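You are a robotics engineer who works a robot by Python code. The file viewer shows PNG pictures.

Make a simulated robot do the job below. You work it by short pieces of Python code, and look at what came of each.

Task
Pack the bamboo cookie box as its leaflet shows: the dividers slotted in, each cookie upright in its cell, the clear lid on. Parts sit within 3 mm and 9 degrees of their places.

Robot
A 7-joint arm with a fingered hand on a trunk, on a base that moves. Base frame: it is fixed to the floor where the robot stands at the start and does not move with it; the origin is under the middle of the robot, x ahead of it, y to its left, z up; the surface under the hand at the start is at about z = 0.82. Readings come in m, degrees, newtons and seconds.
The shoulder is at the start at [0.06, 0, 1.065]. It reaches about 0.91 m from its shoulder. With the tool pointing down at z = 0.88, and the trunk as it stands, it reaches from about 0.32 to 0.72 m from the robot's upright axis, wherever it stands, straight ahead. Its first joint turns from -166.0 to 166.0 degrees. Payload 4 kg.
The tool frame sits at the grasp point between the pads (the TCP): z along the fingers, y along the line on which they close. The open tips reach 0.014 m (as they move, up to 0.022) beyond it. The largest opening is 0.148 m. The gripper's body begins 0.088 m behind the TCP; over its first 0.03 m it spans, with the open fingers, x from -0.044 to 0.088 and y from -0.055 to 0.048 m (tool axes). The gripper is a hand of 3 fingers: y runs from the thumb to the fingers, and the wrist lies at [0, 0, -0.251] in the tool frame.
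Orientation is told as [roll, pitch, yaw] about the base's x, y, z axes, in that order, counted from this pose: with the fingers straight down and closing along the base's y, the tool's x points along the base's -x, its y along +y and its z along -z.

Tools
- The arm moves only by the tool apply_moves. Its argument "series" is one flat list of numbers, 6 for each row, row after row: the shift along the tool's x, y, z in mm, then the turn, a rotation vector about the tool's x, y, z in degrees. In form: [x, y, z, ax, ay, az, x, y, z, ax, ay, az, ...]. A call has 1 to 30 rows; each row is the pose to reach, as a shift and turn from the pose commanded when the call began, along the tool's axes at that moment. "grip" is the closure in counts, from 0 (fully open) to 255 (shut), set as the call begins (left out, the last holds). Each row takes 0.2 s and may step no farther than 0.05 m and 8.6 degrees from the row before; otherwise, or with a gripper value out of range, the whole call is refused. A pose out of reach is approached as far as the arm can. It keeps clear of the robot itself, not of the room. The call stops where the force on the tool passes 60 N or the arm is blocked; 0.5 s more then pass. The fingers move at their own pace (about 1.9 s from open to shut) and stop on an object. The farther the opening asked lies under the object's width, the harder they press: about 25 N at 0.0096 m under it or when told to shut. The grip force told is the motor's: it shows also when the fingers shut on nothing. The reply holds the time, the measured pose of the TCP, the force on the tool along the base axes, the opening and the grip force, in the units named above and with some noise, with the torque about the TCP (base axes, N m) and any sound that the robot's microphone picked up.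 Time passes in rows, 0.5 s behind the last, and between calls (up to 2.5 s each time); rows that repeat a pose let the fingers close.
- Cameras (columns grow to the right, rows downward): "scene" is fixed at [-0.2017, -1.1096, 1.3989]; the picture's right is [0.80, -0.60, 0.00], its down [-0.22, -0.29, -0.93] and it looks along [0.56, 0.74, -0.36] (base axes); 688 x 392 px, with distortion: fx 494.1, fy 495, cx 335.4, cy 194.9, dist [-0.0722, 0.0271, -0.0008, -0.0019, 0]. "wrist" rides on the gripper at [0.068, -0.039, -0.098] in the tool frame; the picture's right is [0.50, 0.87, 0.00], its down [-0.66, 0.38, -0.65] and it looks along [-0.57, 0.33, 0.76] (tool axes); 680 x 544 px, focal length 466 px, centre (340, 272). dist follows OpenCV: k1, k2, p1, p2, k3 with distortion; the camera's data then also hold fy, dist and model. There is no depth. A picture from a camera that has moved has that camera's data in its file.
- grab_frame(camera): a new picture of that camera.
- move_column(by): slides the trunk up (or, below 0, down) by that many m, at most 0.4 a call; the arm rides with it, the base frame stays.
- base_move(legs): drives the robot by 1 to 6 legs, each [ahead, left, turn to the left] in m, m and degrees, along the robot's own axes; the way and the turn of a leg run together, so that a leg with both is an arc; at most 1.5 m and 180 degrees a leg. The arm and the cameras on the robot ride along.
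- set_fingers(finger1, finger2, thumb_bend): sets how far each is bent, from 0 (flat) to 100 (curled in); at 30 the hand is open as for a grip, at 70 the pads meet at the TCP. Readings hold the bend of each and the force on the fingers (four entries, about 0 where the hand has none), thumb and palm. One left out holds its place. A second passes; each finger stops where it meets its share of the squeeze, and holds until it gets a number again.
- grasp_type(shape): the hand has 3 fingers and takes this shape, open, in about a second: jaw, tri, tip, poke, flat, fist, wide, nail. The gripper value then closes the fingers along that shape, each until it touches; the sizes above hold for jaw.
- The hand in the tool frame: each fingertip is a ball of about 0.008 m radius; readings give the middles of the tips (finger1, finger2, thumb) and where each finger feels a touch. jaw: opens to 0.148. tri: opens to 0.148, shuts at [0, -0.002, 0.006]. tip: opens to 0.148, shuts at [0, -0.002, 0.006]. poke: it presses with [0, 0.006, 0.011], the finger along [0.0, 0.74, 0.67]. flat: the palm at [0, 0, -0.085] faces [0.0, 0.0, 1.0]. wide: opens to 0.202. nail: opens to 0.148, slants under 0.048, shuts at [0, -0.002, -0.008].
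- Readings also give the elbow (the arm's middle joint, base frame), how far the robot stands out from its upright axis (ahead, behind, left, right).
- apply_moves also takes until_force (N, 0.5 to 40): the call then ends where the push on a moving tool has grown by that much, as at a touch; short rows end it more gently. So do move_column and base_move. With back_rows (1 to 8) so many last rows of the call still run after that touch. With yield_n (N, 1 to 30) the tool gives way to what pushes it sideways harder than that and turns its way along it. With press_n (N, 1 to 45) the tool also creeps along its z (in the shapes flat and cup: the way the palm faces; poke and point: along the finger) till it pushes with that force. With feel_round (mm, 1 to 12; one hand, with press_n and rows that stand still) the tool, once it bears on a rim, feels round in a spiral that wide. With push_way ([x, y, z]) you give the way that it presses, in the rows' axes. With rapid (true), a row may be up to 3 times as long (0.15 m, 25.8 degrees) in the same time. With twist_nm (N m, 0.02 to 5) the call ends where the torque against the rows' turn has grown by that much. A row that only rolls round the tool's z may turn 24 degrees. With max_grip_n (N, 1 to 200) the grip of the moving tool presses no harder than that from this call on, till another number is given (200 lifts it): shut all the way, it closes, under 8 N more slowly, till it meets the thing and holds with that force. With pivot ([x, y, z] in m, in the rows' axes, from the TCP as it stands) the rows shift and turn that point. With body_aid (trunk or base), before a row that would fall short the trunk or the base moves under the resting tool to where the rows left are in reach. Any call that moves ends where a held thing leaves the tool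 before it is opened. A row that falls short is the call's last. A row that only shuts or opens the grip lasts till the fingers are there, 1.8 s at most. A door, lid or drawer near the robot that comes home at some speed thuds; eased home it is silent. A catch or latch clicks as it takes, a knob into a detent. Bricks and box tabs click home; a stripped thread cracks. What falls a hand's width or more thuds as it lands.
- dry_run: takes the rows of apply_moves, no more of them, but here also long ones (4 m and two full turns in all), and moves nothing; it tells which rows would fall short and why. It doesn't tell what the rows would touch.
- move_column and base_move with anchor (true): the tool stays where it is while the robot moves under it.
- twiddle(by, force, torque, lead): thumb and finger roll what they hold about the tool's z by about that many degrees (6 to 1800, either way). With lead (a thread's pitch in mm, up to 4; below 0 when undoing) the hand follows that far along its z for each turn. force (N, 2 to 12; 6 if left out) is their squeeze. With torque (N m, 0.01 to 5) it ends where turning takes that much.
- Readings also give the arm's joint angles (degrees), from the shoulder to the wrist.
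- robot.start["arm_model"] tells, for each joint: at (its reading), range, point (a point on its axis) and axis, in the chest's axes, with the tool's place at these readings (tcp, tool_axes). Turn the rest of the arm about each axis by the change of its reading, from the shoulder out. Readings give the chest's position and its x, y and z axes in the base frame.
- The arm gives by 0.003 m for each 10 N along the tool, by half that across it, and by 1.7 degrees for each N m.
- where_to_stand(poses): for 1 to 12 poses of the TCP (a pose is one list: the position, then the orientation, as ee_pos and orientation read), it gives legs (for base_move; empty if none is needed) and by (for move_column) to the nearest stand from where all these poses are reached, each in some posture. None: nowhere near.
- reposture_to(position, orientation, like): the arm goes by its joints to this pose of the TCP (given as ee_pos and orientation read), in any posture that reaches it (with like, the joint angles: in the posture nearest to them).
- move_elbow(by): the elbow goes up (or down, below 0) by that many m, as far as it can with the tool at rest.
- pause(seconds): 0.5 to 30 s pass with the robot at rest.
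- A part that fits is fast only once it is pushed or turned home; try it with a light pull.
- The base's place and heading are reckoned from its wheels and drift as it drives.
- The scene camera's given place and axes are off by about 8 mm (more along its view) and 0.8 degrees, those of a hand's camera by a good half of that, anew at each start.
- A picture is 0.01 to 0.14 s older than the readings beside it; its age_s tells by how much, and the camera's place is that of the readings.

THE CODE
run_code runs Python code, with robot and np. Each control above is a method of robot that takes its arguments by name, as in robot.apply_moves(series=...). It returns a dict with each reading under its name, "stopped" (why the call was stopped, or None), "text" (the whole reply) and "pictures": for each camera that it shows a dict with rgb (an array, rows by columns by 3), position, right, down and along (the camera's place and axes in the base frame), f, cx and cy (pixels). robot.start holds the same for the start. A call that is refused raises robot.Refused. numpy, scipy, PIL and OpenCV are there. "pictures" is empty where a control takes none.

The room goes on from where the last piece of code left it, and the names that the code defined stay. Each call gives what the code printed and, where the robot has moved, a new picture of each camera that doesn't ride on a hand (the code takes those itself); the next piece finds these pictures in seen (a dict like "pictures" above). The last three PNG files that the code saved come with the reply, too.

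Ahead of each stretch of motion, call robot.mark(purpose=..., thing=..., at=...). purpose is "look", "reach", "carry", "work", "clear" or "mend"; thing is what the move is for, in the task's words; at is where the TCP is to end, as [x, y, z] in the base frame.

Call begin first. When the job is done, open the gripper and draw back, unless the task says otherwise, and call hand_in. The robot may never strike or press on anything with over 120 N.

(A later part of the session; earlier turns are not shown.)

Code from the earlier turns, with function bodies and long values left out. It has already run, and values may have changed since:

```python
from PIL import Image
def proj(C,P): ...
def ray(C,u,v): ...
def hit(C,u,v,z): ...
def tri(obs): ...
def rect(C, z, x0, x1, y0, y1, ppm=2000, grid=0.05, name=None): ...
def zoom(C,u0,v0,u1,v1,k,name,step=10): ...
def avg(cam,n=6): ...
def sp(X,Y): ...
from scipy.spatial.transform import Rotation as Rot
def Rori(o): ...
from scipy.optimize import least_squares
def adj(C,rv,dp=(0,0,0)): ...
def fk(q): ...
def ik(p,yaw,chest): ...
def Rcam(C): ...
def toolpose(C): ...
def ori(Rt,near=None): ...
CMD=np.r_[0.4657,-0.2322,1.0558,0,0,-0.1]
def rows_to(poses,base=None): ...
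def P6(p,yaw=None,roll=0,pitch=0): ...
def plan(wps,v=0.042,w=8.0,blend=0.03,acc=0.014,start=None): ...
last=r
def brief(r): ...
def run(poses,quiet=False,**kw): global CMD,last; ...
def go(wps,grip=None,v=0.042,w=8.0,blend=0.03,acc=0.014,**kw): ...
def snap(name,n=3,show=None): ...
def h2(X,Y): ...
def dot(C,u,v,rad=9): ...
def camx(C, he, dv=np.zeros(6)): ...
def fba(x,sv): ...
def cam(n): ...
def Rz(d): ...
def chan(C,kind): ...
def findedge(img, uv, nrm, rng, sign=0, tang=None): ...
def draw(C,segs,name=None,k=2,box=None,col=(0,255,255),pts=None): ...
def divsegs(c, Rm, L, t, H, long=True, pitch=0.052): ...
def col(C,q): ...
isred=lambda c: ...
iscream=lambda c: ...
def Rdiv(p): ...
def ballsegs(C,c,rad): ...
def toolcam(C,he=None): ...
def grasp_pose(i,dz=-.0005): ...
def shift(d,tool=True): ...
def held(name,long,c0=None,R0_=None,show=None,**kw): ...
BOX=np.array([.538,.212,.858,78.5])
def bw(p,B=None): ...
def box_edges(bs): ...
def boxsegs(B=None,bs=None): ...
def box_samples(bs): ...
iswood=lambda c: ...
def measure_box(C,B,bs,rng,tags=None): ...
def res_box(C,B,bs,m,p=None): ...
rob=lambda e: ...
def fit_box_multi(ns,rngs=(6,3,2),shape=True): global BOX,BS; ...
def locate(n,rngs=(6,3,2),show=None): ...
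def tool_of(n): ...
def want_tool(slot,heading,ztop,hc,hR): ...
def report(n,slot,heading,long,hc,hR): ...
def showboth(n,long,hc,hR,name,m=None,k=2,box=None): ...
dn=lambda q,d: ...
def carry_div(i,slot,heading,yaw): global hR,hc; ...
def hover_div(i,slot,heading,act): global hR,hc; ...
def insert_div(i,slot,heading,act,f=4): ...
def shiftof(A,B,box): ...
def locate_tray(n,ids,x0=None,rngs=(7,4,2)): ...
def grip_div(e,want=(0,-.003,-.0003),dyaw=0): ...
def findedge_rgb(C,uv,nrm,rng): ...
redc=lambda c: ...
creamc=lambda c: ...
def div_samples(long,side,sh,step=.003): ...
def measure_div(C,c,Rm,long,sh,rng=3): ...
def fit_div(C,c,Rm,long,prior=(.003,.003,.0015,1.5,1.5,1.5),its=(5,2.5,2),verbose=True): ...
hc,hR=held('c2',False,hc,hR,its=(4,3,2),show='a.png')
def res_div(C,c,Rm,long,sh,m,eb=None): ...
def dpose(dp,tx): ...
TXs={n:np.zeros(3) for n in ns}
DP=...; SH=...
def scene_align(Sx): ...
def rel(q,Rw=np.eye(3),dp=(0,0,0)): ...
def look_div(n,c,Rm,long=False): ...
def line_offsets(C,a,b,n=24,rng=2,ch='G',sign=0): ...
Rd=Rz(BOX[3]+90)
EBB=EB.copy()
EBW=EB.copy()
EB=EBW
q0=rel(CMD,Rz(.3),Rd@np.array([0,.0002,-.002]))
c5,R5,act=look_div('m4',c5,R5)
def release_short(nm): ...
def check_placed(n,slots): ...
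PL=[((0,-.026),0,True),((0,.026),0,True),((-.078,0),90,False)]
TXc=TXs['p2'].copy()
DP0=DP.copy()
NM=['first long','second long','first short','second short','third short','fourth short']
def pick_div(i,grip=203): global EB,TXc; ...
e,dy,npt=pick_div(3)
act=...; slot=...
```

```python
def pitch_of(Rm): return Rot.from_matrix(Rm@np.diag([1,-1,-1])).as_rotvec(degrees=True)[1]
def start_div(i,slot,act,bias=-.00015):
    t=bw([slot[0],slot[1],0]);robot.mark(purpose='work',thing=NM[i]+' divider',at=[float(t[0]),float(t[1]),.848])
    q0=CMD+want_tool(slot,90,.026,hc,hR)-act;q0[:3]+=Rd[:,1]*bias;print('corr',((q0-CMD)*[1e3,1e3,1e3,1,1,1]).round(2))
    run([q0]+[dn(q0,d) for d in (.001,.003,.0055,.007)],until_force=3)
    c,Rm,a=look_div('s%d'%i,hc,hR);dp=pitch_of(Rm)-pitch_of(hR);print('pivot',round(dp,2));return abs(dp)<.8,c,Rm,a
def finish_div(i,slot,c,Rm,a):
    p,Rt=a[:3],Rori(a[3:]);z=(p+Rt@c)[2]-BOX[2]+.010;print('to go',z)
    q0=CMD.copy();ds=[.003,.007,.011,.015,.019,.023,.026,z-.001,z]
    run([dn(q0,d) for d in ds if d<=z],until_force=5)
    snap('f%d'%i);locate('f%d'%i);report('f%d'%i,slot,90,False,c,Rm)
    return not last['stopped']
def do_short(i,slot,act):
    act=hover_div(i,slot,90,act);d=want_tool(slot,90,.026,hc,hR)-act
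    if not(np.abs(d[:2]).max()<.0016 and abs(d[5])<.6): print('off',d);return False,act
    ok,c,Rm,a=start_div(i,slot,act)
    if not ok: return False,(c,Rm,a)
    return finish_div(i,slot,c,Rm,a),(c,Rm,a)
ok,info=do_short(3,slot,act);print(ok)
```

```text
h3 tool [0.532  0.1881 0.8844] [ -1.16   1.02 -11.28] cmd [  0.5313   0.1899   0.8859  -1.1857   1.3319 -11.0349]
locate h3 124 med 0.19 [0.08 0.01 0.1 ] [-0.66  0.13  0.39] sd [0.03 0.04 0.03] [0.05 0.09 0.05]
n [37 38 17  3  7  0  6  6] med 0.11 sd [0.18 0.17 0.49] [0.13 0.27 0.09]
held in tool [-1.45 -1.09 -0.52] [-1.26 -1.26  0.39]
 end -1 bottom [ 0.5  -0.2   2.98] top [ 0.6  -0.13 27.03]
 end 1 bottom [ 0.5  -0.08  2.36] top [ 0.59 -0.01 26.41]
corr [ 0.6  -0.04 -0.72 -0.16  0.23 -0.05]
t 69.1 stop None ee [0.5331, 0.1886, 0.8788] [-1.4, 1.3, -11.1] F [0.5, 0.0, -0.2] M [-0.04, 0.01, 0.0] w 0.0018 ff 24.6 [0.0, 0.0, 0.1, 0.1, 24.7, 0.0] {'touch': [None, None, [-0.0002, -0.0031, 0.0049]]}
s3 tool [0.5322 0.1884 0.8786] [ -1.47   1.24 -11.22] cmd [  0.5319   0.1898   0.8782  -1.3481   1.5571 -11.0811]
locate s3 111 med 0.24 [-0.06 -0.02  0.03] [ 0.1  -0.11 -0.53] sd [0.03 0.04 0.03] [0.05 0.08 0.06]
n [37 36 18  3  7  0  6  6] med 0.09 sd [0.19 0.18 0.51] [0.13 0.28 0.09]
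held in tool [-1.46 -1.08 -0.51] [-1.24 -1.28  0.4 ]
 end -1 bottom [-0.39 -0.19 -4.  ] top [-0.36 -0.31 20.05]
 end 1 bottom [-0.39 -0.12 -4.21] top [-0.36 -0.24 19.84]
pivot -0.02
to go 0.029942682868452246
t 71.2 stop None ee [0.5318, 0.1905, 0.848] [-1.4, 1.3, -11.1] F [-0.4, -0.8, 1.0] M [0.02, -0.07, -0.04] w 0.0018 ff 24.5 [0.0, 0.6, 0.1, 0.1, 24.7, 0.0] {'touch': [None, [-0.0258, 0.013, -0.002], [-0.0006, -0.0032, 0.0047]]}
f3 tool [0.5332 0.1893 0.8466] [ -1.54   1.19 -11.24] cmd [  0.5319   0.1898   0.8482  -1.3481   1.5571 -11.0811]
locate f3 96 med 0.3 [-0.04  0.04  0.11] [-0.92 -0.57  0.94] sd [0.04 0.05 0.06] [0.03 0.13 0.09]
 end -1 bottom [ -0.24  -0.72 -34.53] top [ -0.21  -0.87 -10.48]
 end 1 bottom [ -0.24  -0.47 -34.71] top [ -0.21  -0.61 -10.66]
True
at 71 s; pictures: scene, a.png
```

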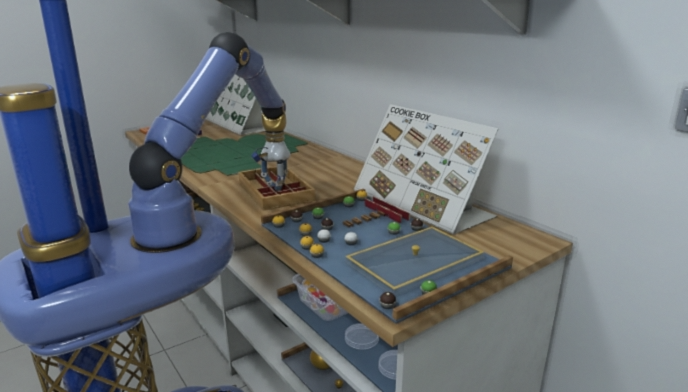

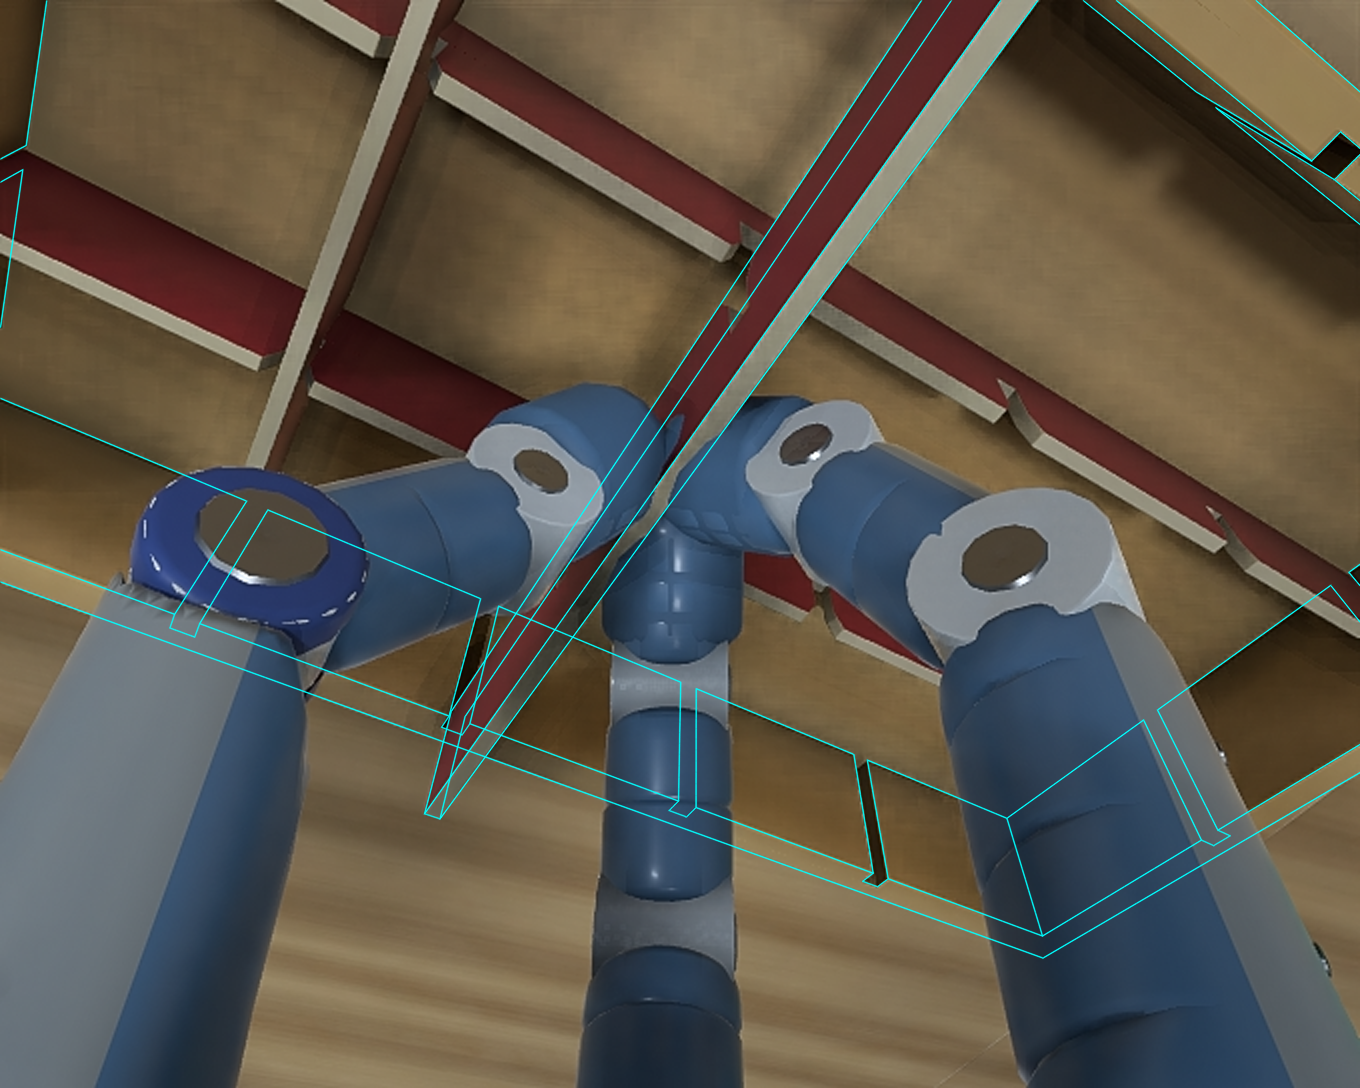

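```python
release_short('second short divider');PL.append(((-.026,0),90,False));check_placed('k3',PL)
e,dy,npt=pick_div(4);ok=False
if npt>60 and abs(e[1]+.003)<.004 and abs(e[2]-.014)<.003:
    grip_div(e,dyaw=dy);slot=(.026,0);act=carry_div(4,slot,90,-11.6)
    if abs(pitch_of(hR))<3: ok,info=do_short(4,slot,act)
print(ok)
```

```text
t 73.7 stop None ee [0.533, 0.1924, 0.8845] [-1.4, 1.3, -11.1] F [0.0, -0.4, -0.8] M [-0.03, 0.0, 0.02] w 0.0163 ff 0.0 [0.1, 0.0, 0.0, 0.1, 0.0, 0.0] {}
k3 tool [0.534  0.1923 0.8844] [ -1.54   1.31 -11.22] cmd [  0.5323   0.1918   0.8842  -1.3481   1.5571 -11.0811]
locate k3 134 med 0.2 [ 0.03 -0.04  0.05] [-1.31 -1.63 -0.16] sd [0.04 0.04 0.03] [0.05 0.08 0.06]
(0, -0.026) 124 [0.2 0.3 0. ] [-0.1  0.2 -0.1]
(0, 0.026) 125 [ 0.4  0.2 -0.1] [ 0.1  0.4 -0.1]
(-0.078, 0) 34 [ 0.1 -0.6 -0.6] [ 0.3 -0.4 -0. ]
(-0.026, 0) 45 [-0.2 -0.   0. ] [-0.9  0.  -0. ]
p4 tool [ 0.6765 -0.1598  0.8643] [ -0.12  -0.04 -91.35] cmd [  0.6771  -0.1591   0.8657   0.       0.     -91.5639]
tray [133, 82] [ 2.23 -0.83 -0.33  0.88] cost 64.8
in tool [ 0.75 -3.37 11.72] [-0.13  0.04  0.22]
t 79.8 stop None ee [0.6763, -0.1588, 0.853] [0.0, -0.1, -91.7] F [2.6, -0.3, 0.6] M [0.0, -0.02, -0.03] w 0.0024 ff 24.7 [0.0, 0.0, 0.1, 0.0, 23.5, 0.0] {'touch': [None, None, [-0.0008, -0.0041, 0.0056]]}
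[[0.0049, 0.0049, 0.0052], [-0.0045, 0.0056, 0.0046], [0.0, -0.0078, 0.0051]]
t 83.7 stop None ee [0.5431, 0.2407, 0.9031] [0.1, 0.2, -12.0] F [0.0, -0.6, -0.5] M [-0.04, 0.01, 0.0] w 0.0023 ff 25.4 [0.1, 0.1, 0.0, 0.0, 23.9, 0.0] {'touch': [None, None, [0.0001, -0.0047, 0.0048]]}
c4 tool [0.5439 0.2382 0.9016] [  0.02   0.24 -11.87] cmd [  0.5431   0.2392   0.9029   0.       0.     -11.6024]
locate c4 119 med 0.16 [-0.01 -0.03 -0.03] [-0.82  0.51  0.68] sd [0.05 0.05 0.04] [0.08 0.11 0.07]
n [35 38 17  3  7  0  6  6] med 0.12 sd [0.19 0.17 0.49] [0.13 0.27 0.09]
held in tool [-0.74 -1.76  0.39] [-1.15 -0.51 -0.23]
 end -1 bottom [-0.14  0.47 19.67] top [-0.01  0.96 43.71]
 end 1 bottom [-0.14  0.25 18.83] top [-0.01  0.74 42.88]
h4 tool [0.5453 0.2387 0.8863] [ -1.37   0.36 -11.54] cmd [  0.5432   0.24     0.8871  -1.1701   0.2963 -11.5348]
locate h4 111 med 0.17 [ 0.   -0.05  0.12] [-1.2   0.37  0.66] sd [0.04 0.05 0.04] [0.06 0.1  0.07]
n [36 36 16  0  7  0  6  6] med 0.08 sd [0.21 0.18 0.56] [0.14 0.27 0.08]
held in tool [-1.02 -1.52  1.11] [-0.99 -0.57 -0.17]
 end -1 bottom [-1.39 -0.32  3.53] top [-1.28 -0.47 27.58]
 end 1 bottom [-1.39  0.69  2.84] top [-1.29  0.54 26.89]
corr [-1.21  0.43 -1.22  0.37  0.25 -0.36]
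t 86.1 stop None ee [0.5428, 0.2398, 0.8799] [-0.6, 0.5, -11.9] F [-0.3, -0.2, -0.4] M [0.05, -0.01, 0.0] w 0.0024 ff 25.2 [0.0, 0.1, 0.0, 0.0, 23.9, 0.0] {'touch': [None, None, [0.0001, -0.0041, 0.0049]]}
s4 tool [0.5434 0.2387 0.8786] [ -0.76   0.54 -11.98] cmd [  0.542    0.2405   0.8789  -0.8026   0.5473 -11.8946]
locate s4 110 med 0.17 [ 0.02 -0.02  0.1 ] [-0.66  0.67  0.34] sd [0.04 0.04 0.04] [0.05 0.1  0.07]
n [35 36 18  3  7  0  6  5] med 0.08 sd [0.2  0.17 0.51] [0.14 0.28 0.09]
held in tool [-0.89 -1.7   0.58] [-1.08 -0.46 -0.21]
 end -1 bottom [ 0.28  0.1  -4.42] top [ 0.25  0.25 19.63]
 end 1 bottom [ 0.28 -0.07 -4.25] top [ 0.25  0.07 19.8 ]
pivot 0.1
to go 0.029712813982026624
t 88.3 stop None ee [0.5414, 0.24, 0.8489] [-0.6, 0.5, -11.9] F [0.0, 0.3, 0.3] M [-0.05, -0.03, -0.02] w 0.0025 ff 25.3 [0.0, 0.0, 0.0, 0.1, 24.3, 0.0] {'touch': [None, None, [-0.0002, -0.0042, 0.0047]]}
f4 tool [0.5433 0.2396 0.8484] [ -0.72   0.57 -11.94] cmd [  0.542    0.2405   0.8492  -0.8026   0.5473 -11.8946]
locate f4 94 med 0.15 [-0.02 -0.06  0.01] [-0.45  0.    0.  ] sd [0.04 0.04 0.05] [0.03 0.1  0.07]
 end -1 bottom [  0.26  -0.01 -34.87] top [  0.24   0.15 -10.82]
 end 1 bottom [  0.26  -0.33 -34.71] top [  0.24  -0.18 -10.67]
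True
at 88 s; pictures: scene, c.png, b.png, a.png
```

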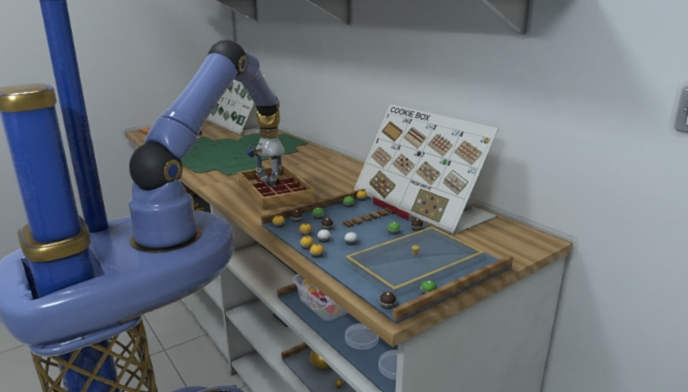

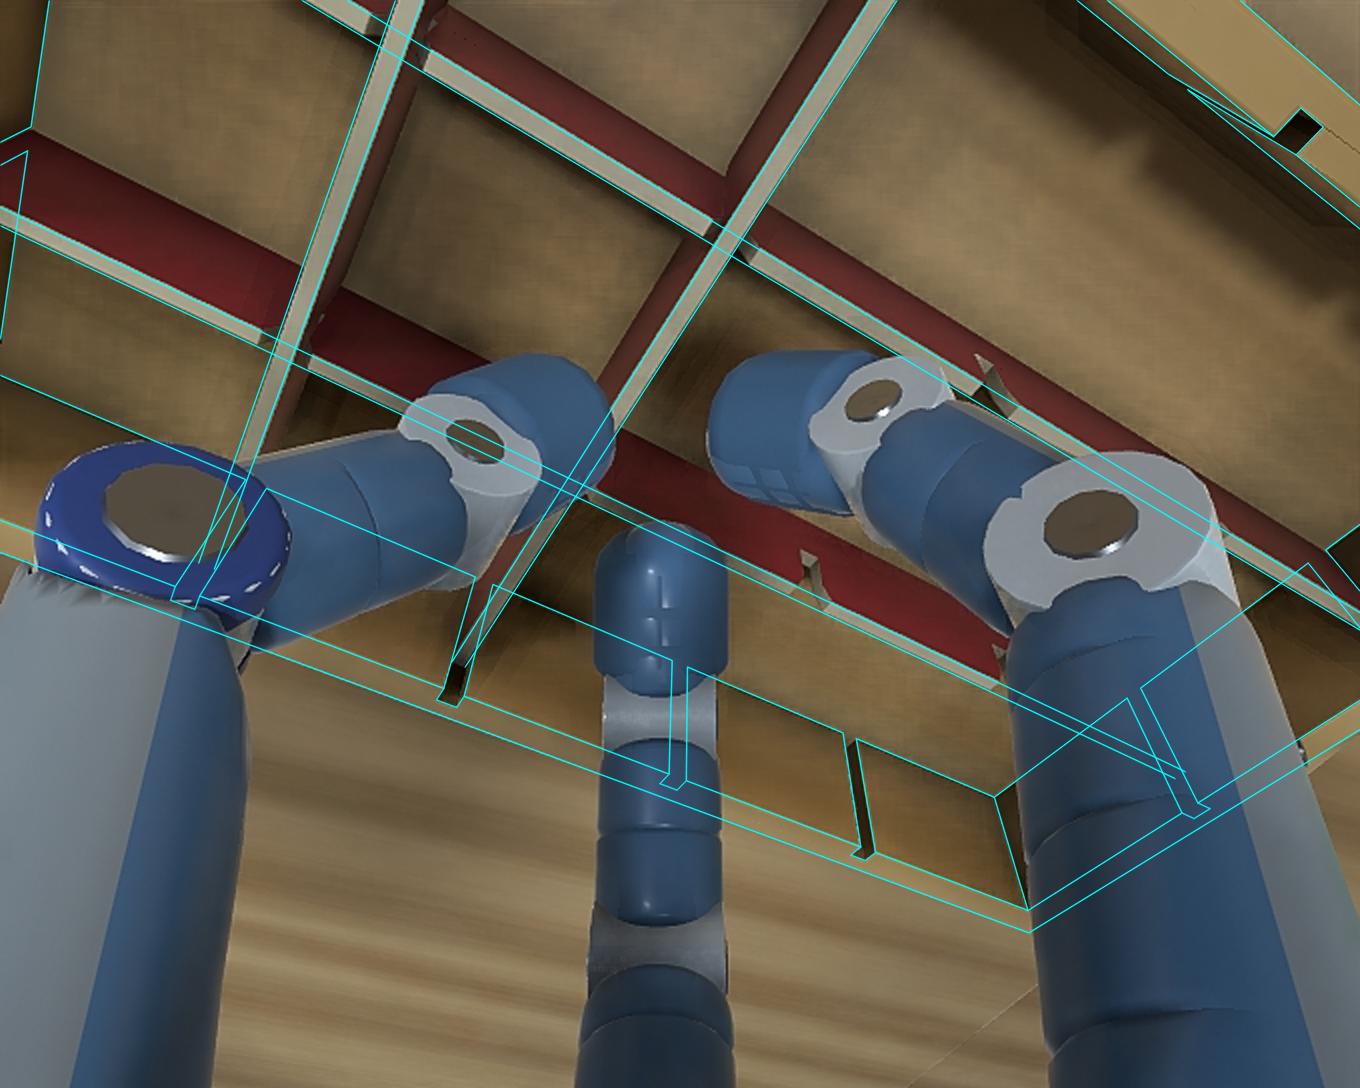

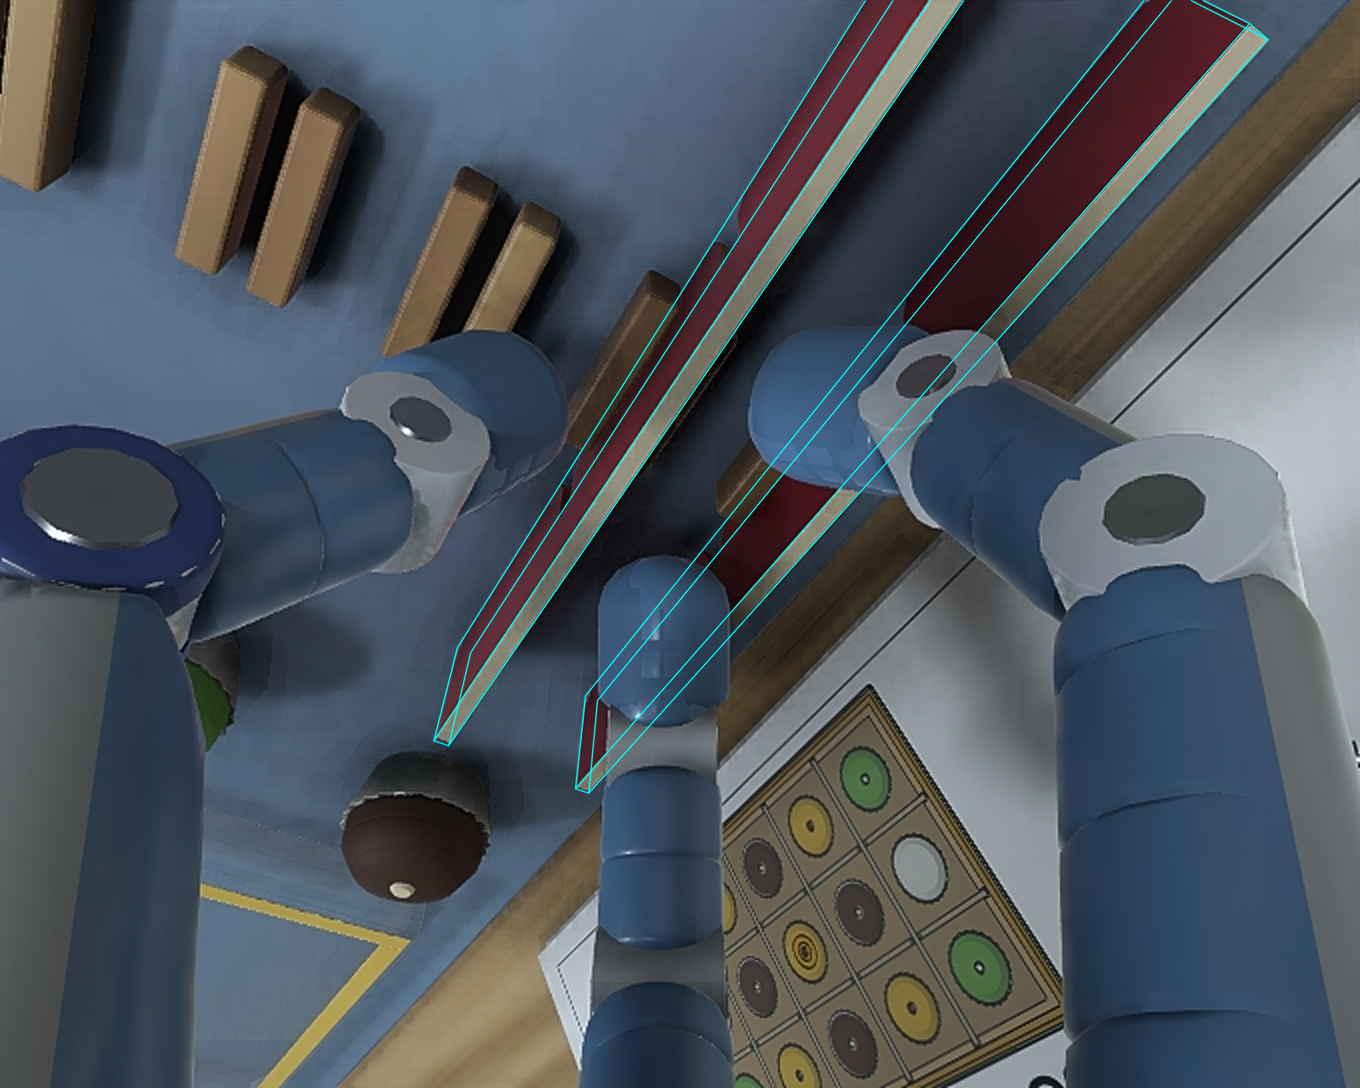

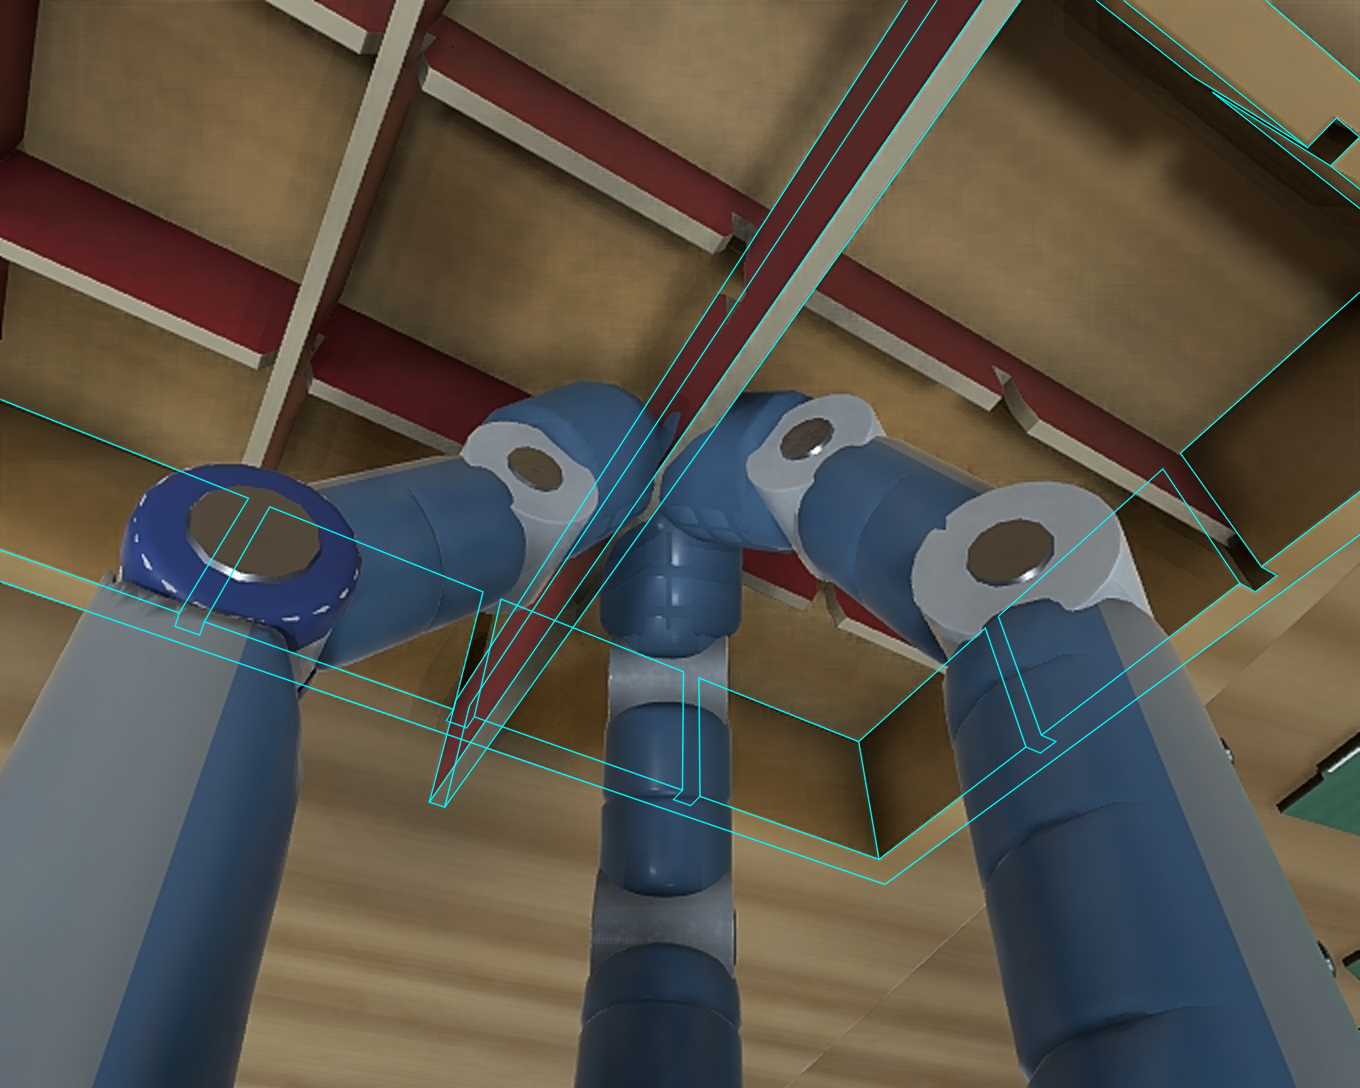

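```python
release_short('third short divider');PL.append(((.026,0),90,False));check_placed('k4',PL[:2]+PL[3:])
e,dy,npt=pick_div(5);ok=False
if npt>60 and abs(e[1]+.003)<.004 and abs(e[2]-.013)<.003:
    grip_div(e,dyaw=dy);slot=(.078,0);act=carry_div(5,slot,90,-11.6)
    if abs(pitch_of(hR))<3: ok,info=do_short(5,slot,act)
print(ok)
```

```text
t 90.5 stop None ee [0.541, 0.2428, 0.8853] [-0.6, 0.4, -11.9] F [-0.9, -1.0, -0.3] M [0.0, 0.01, 0.02] w 0.0168 ff 0.1 [0.1, 0.0, 0.1, 0.0, 0.0, 0.1] {}
k4 tool [0.5423 0.2413 0.8835] [ -0.64   0.57 -12.05] cmd [  0.5424   0.2424   0.8851  -0.8026   0.5473 -11.8946]
locate k4 115 med 0.21 [-0.03 -0.07  0.08] [ 0.87 -0.19  1.26] sd [0.04 0.05 0.04] [0.06 0.09 0.07]
(0, -0.026) 115 [0.2 0.4 0.3] [-0.3  0.6 -0.4]
(0, 0.026) 94 [-0.1  0.2 -0.2] [ 0.  -0.2  0.1]
(-0.026, 0) 33 [-0.2  0.1  0.5] [-0.9  0.1 -0. ]
(0.026, 0) 46 [-0.6 -0.1 -0.1] [-2.6  0.1  0.1]
p5 tool [ 0.7074 -0.163   0.8649] [ -0.14  -0.05 -91.68] cmd [  0.7062  -0.16     0.8657   0.       0.     -91.6175]
tray [137] [ 3.96 -2.07 -0.4  -0.29] cost 8.2
in tool [ 1.7  -2.58 13.42] [-0.23  0.05  0.01]
t 97.0 stop None ee [0.7065, -0.159, 0.8524] [-0.1, -0.2, -91.5] F [1.0, 0.2, 0.4] M [-0.01, 0.03, 0.03] w 0.008 ff 17.3 [15.0, 13.1, 0.0, 0.0, 16.2, 0.1] {'touch': [[0.003, 0.0012, 0.0035], [-0.0044, 0.0001, 0.004], [0.0, -0.0037, 0.0051]]}
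[[0.0045, 0.0042, 0.0042], [-0.0073, 0.0043, 0.0033], [0.0005, -0.0086, 0.005]]
t 100.9 stop None ee [0.5519, 0.2888, 0.9028] [-0.1, -0.1, -11.4] F [0.2, 0.6, 0.7] M [0.05, -0.03, -0.03] w 0.0074 ff 17.4 [16.2, 13.3, 0.1, 0.0, 21.5, 0.0] {'touch': [[0.004, -0.0005, 0.0055], [-0.0046, 0.0001, 0.0044], [-0.0002, -0.0054, 0.0048]]}
c5 tool [0.5523 0.2882 0.902 ] [ -0.18  -0.08 -11.5 ] cmd [  0.5535   0.2901   0.9029   0.       0.     -11.6024]
locate c5 83 med 0.2 [-0.04  0.01 -0.15] [1.23 0.09 0.18] sd [0.06 0.06 0.05] [0.09 0.12 0.09]
n [37 34 17  0  7  0  6  6] med 0.09 sd [0.21 0.18 0.52] [0.14 0.24 0.08]
held in tool [-1.58 -2.79 -0.29] [-0.27  0.21  0.42]
 end -1 bottom [-1.06  3.82 19.6 ] top [-1.12  3.84 43.65]
 end 1 bottom [-1.07  2.53 19.97] top [-1.12  2.55 44.02]
h5 tool [0.5537 0.2911 0.8853] [ -0.12  -0.03 -11.53] cmd [  0.5531   0.2935   0.8866  -0.0358  -0.1344 -11.1351]
locate h5 87 med 0.17 [-0.05 -0.01  0.06] [0.55 0.99 0.93] sd [0.06 0.06 0.05] [0.08 0.09 0.08]
n [37 38 16  0  7  0  6  6] med 0.09 sd [0.21 0.18 0.53] [0.15 0.25 0.08]
held in tool [-1.63 -2.75 -0.18] [-0.25  0.21  0.44]
 end -1 bottom [-1.1  -0.33  3.48] top [-1.17 -0.3  27.53]
 end 1 bottom [-1.1  -1.17  3.92] top [-1.17 -1.14 27.97]
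corr [-1.27 -0.33 -1.76 -0.09 -0.16  0.3 ]
t 103.2 stop None ee [0.552, 0.2934, 0.878] [-0.1, -0.1, -11.0] F [-0.7, 0.0, -0.2] M [0.02, -0.03, 0.02] w 0.0078 ff 17.4 [15.6, 13.9, 0.0, 0.0, 21.9, 0.1] {'touch': [[0.0044, -0.001, 0.005], [-0.0055, -0.0005, 0.0048], [0.0, -0.005, 0.0051]]}
s5 tool [0.5529 0.2924 0.8768] [ -0.15  -0.05 -10.98] cmd [  0.5518   0.2932   0.8778  -0.1218  -0.2925 -10.8319]
locate s5 88 med 0.16 [-0.03 -0.03  0.04] [-0.5  -0.51  0.78] sd [0.06 0.06 0.06] [0.06 0.09 0.08]
n [37 35 17  3  7  0  6  6] med 0.09 sd [0.21 0.17 0.48] [0.14 0.26 0.09]
held in tool [-1.56 -3.01 -0.9 ] [-0.37  0.37  0.91]
 end -1 bottom [ 0.76  0.41 -4.62] top [ 0.64  0.5  19.43]
 end 1 bottom [ 0.75 -0.29 -3.82] top [ 0.63 -0.21 20.23]
pivot 0.16
to go 0.029829257342775632
t 105.4 stop None ee [0.5528, 0.2927, 0.8483] [-0.1, -0.1, -11.0] F [-0.3, -0.1, 0.1] M [0.0, 0.02, 0.02] w 0.0078 ff 17.6 [16.0, 13.9, 0.0, 0.1, 22.2, 0.0] {'touch': [[0.0044, -0.0012, 0.0033], [-0.0045, -0.0007, 0.0045], [-0.0006, -0.0051, 0.0053]]}
f5 tool [0.5536 0.2921 0.8468] [ -0.13  -0.02 -10.89] cmd [  0.5518   0.2932   0.848   -0.1218  -0.2925 -10.8319]
locate f5 77 med 0.22 [-0.01 -0.05  0.02] [-0.94 -0.33  0.9 ] sd [0.06 0.05 0.06] [0.04 0.08 0.07]
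 end -1 bottom [  0.48   0.31 -34.44] top [  0.35   0.4  -10.4 ]
 end 1 bottom [  0.48  -0.19 -33.61] top [ 0.35 -0.1  -9.56]
True
at 106 s; pictures: scene, c.png, b.png, a.png
```

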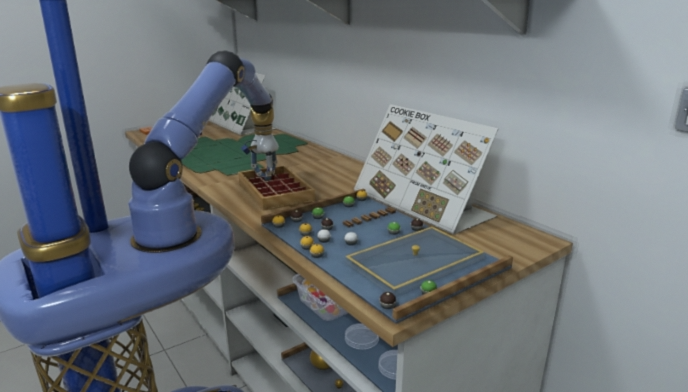

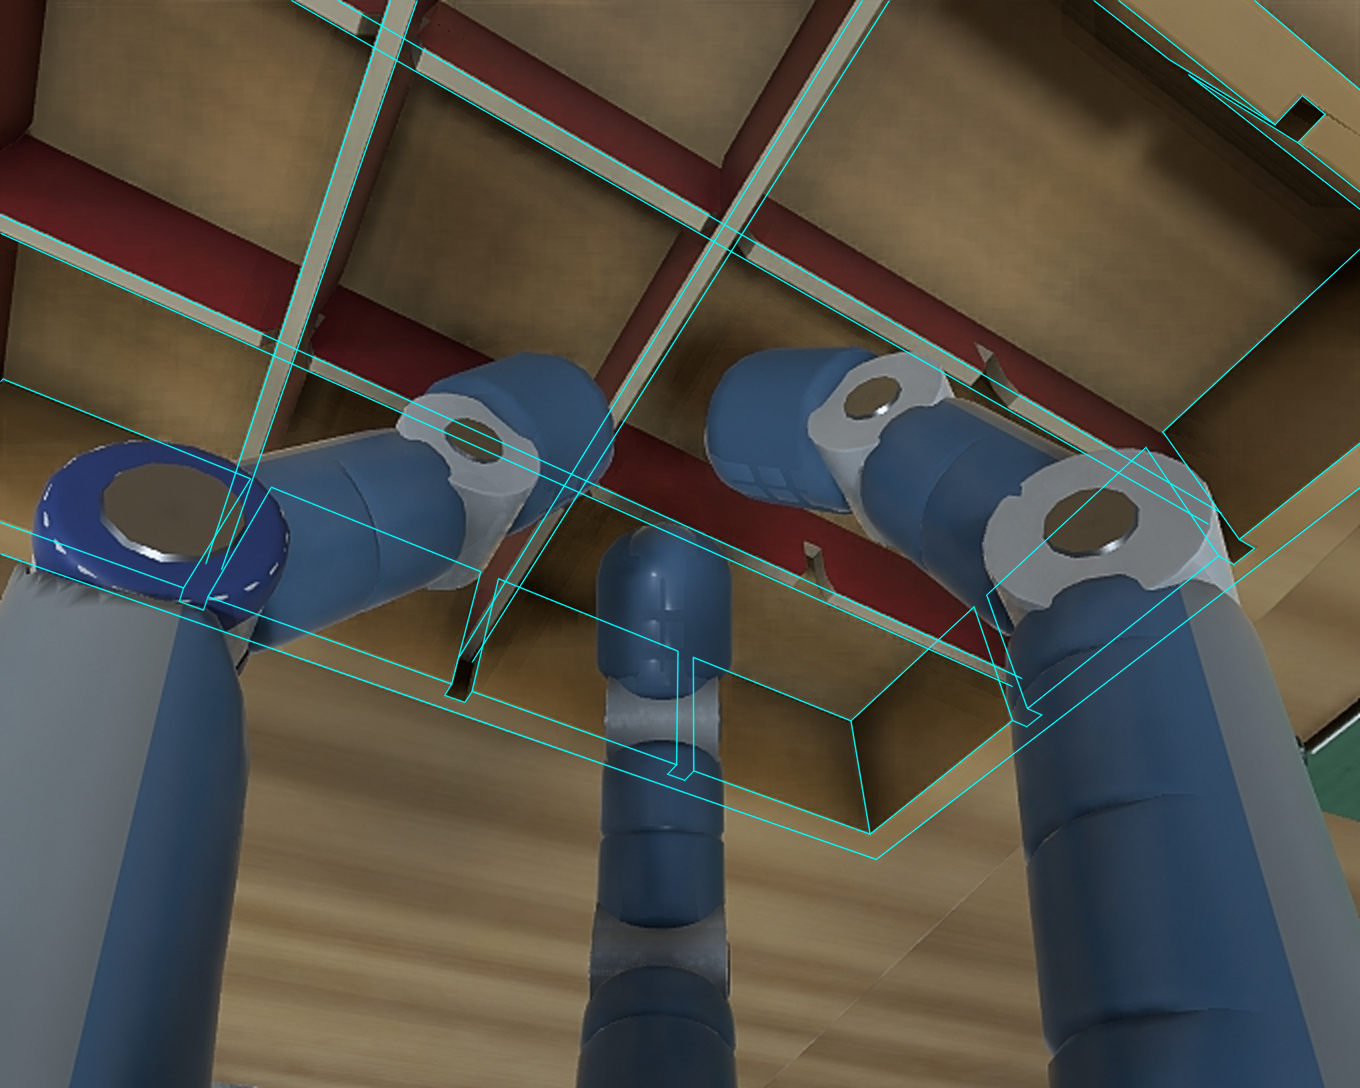

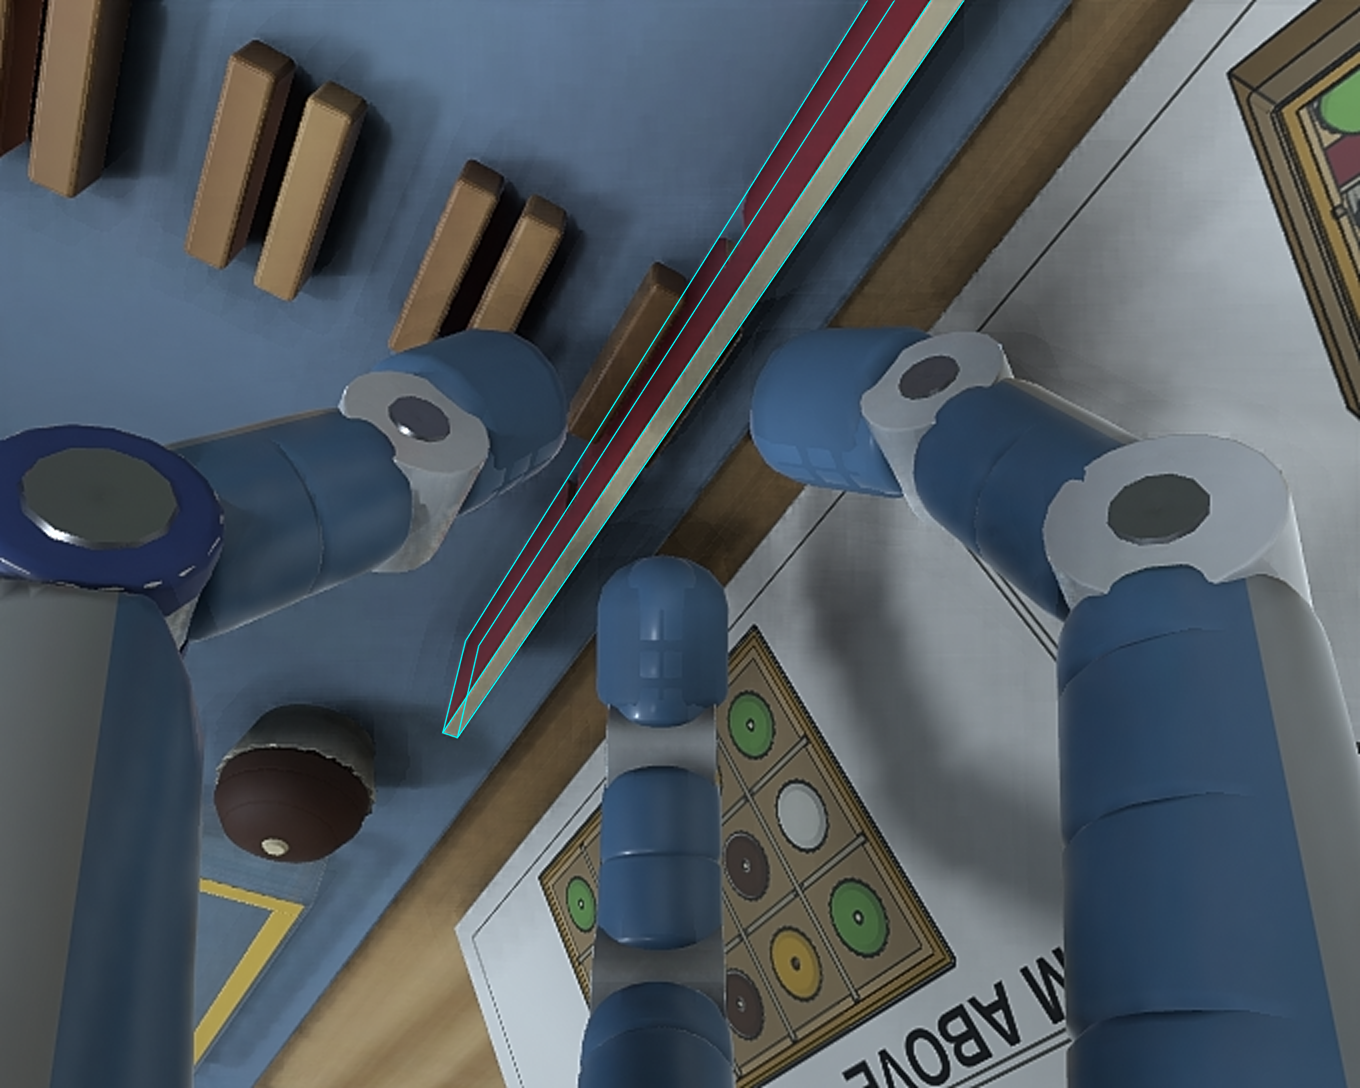

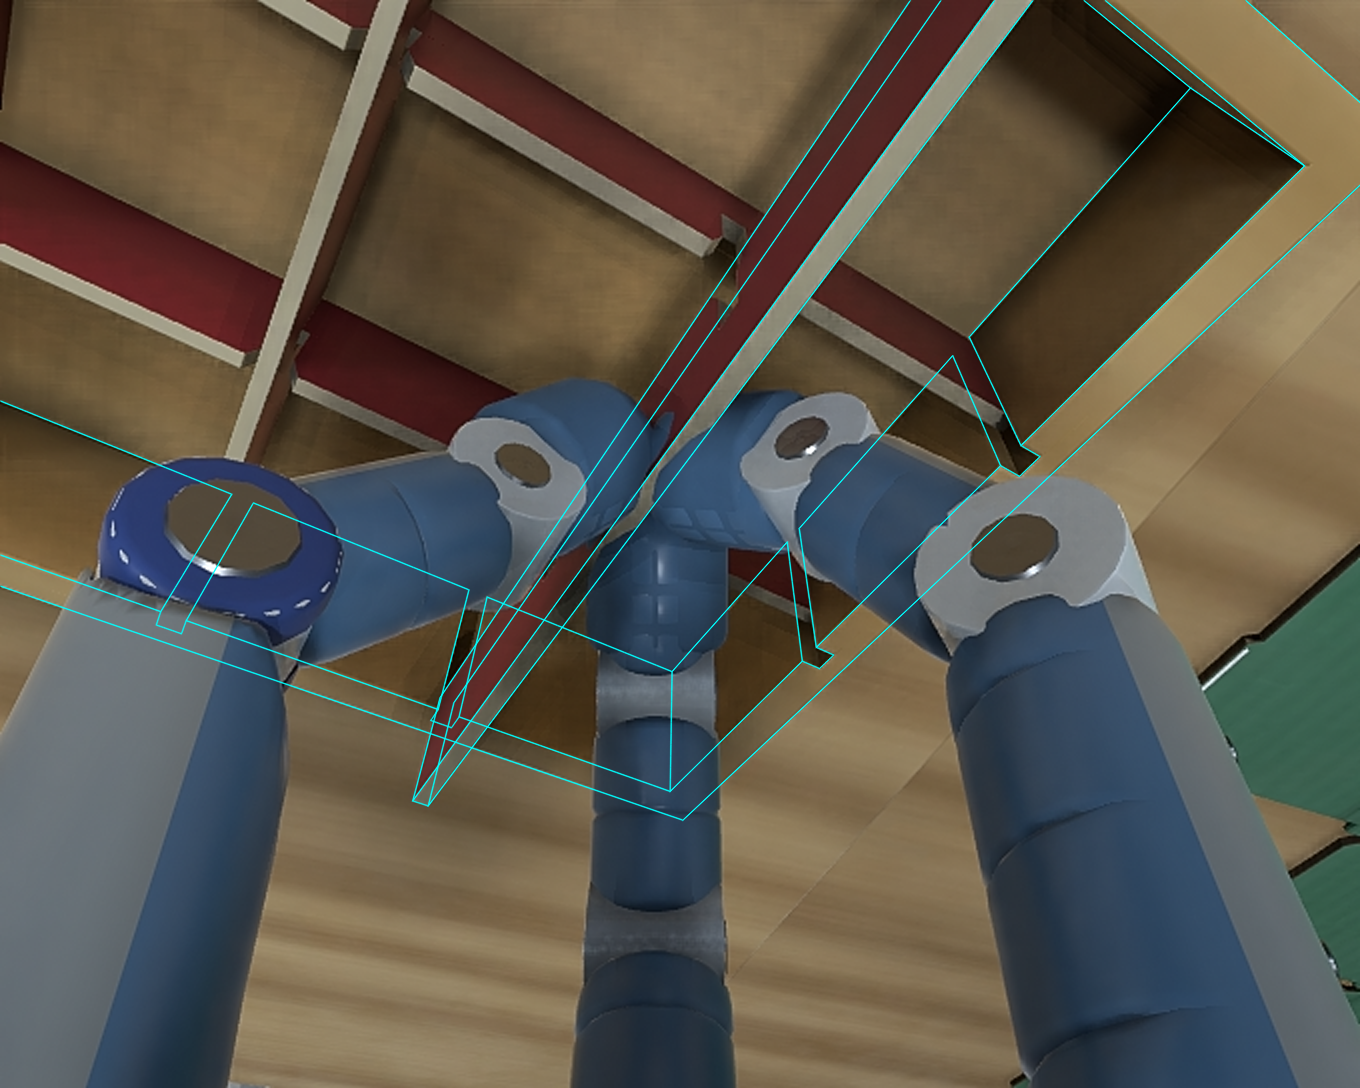

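```python
release_short('fourth short divider');PL.append(((.078,0),90,False));check_placed('k5',PL[:2]+PL[4:])
def gam(C,g=.7):
    D=dict(C);D['rgb']=(255*(C['rgb']/255.)**g).astype(np.uint8);return D
def ring(c,r,z,n=48):
    t=np.linspace(0,2*np.pi,n+1);p=np.c_[c[0]+r*np.cos(t),c[1]+r*np.sin(t),np.full(n+1,z)];return list(zip(p[:-1],p[1:]))
ZM=.8277
a=draw(gam(cam('g1')),[],None,5,(55,0,245,165))
b=draw(gam(cam('p3')),[],None,9,(95,315,205,415))
c=draw(gam(cam('p5')),[],None,9,(95,340,205,440))
d=draw(gam(cam('w3')),[],None,8,(0,10,110,130))
im=np.zeros((1860,1990,3),np.uint8);im[:825,:950]=a;im[:900,1000:1990]=b;im[950:1850,:990]=c;im[900:1860,1000:1880]=d
Image.fromarray(im).save('a.png')
```

```text
t 107.6 stop None ee [0.5509, 0.2948, 0.8842] [0.0, -0.1, -11.0] F [-1.3, 0.0, 0.1] M [0.01, -0.03, 0.01] w 0.0159 ff 0.1 [0.1, 0.0, 0.0, 0.0, 0.0, 0.0] {}
k5 tool [0.5525 0.2934 0.883 ] [ -0.02  -0.07 -11.04] cmd [  0.5522   0.2951   0.884   -0.1218  -0.2925 -10.8319]
locate k5 90 med 0.25 [-0.04 -0.02  0.11] [-0.29 -0.52  0.53] sd [0.06 0.06 0.05] [0.07 0.09 0.08]
(0, -0.026) 72 [-0.2 -0.8 -1.4] [ 0.6  1.  -0.7]
(0, 0.026) 73 [ 0.   0.1 -0. ] [0.1 0.  0.1]
(0.026, 0) 34 [-0.7  0.4 -0.1] [-0.9 -0.2  0. ]
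(0.078, 0) 43 [-0.2  0.1 -0.2] [-0.2 -0.2 -0.1]
at 108 s; pictures: scene, c.png, a.png
```

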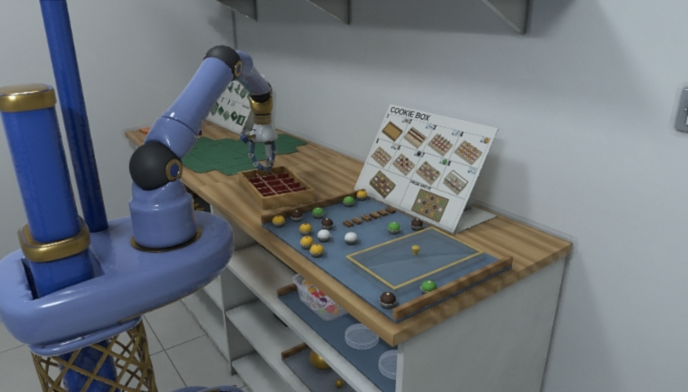

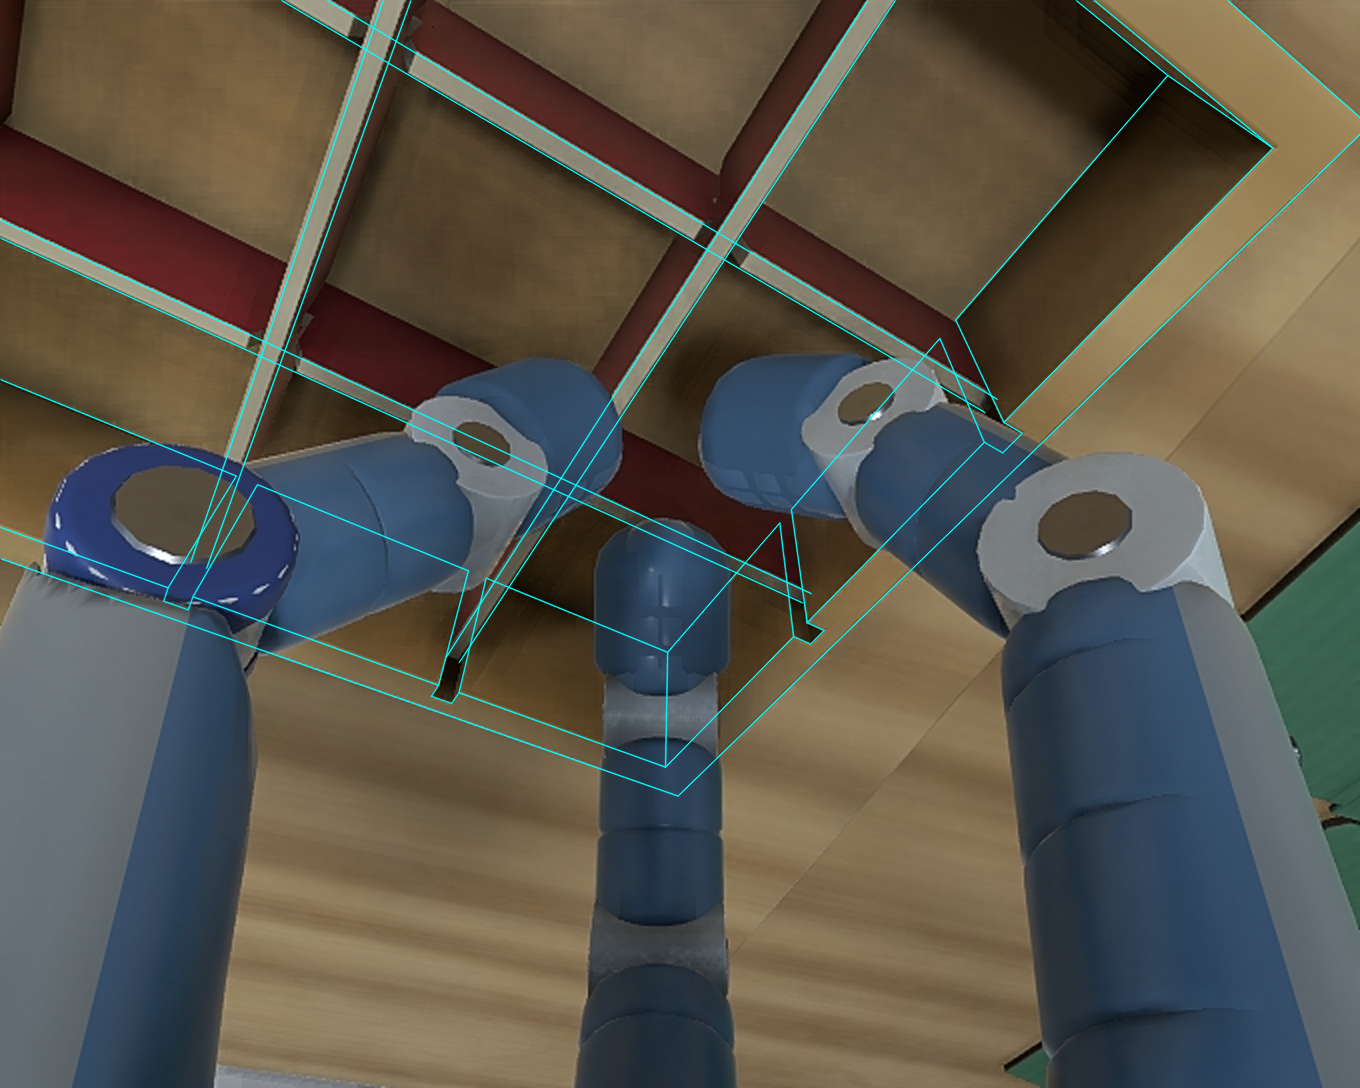

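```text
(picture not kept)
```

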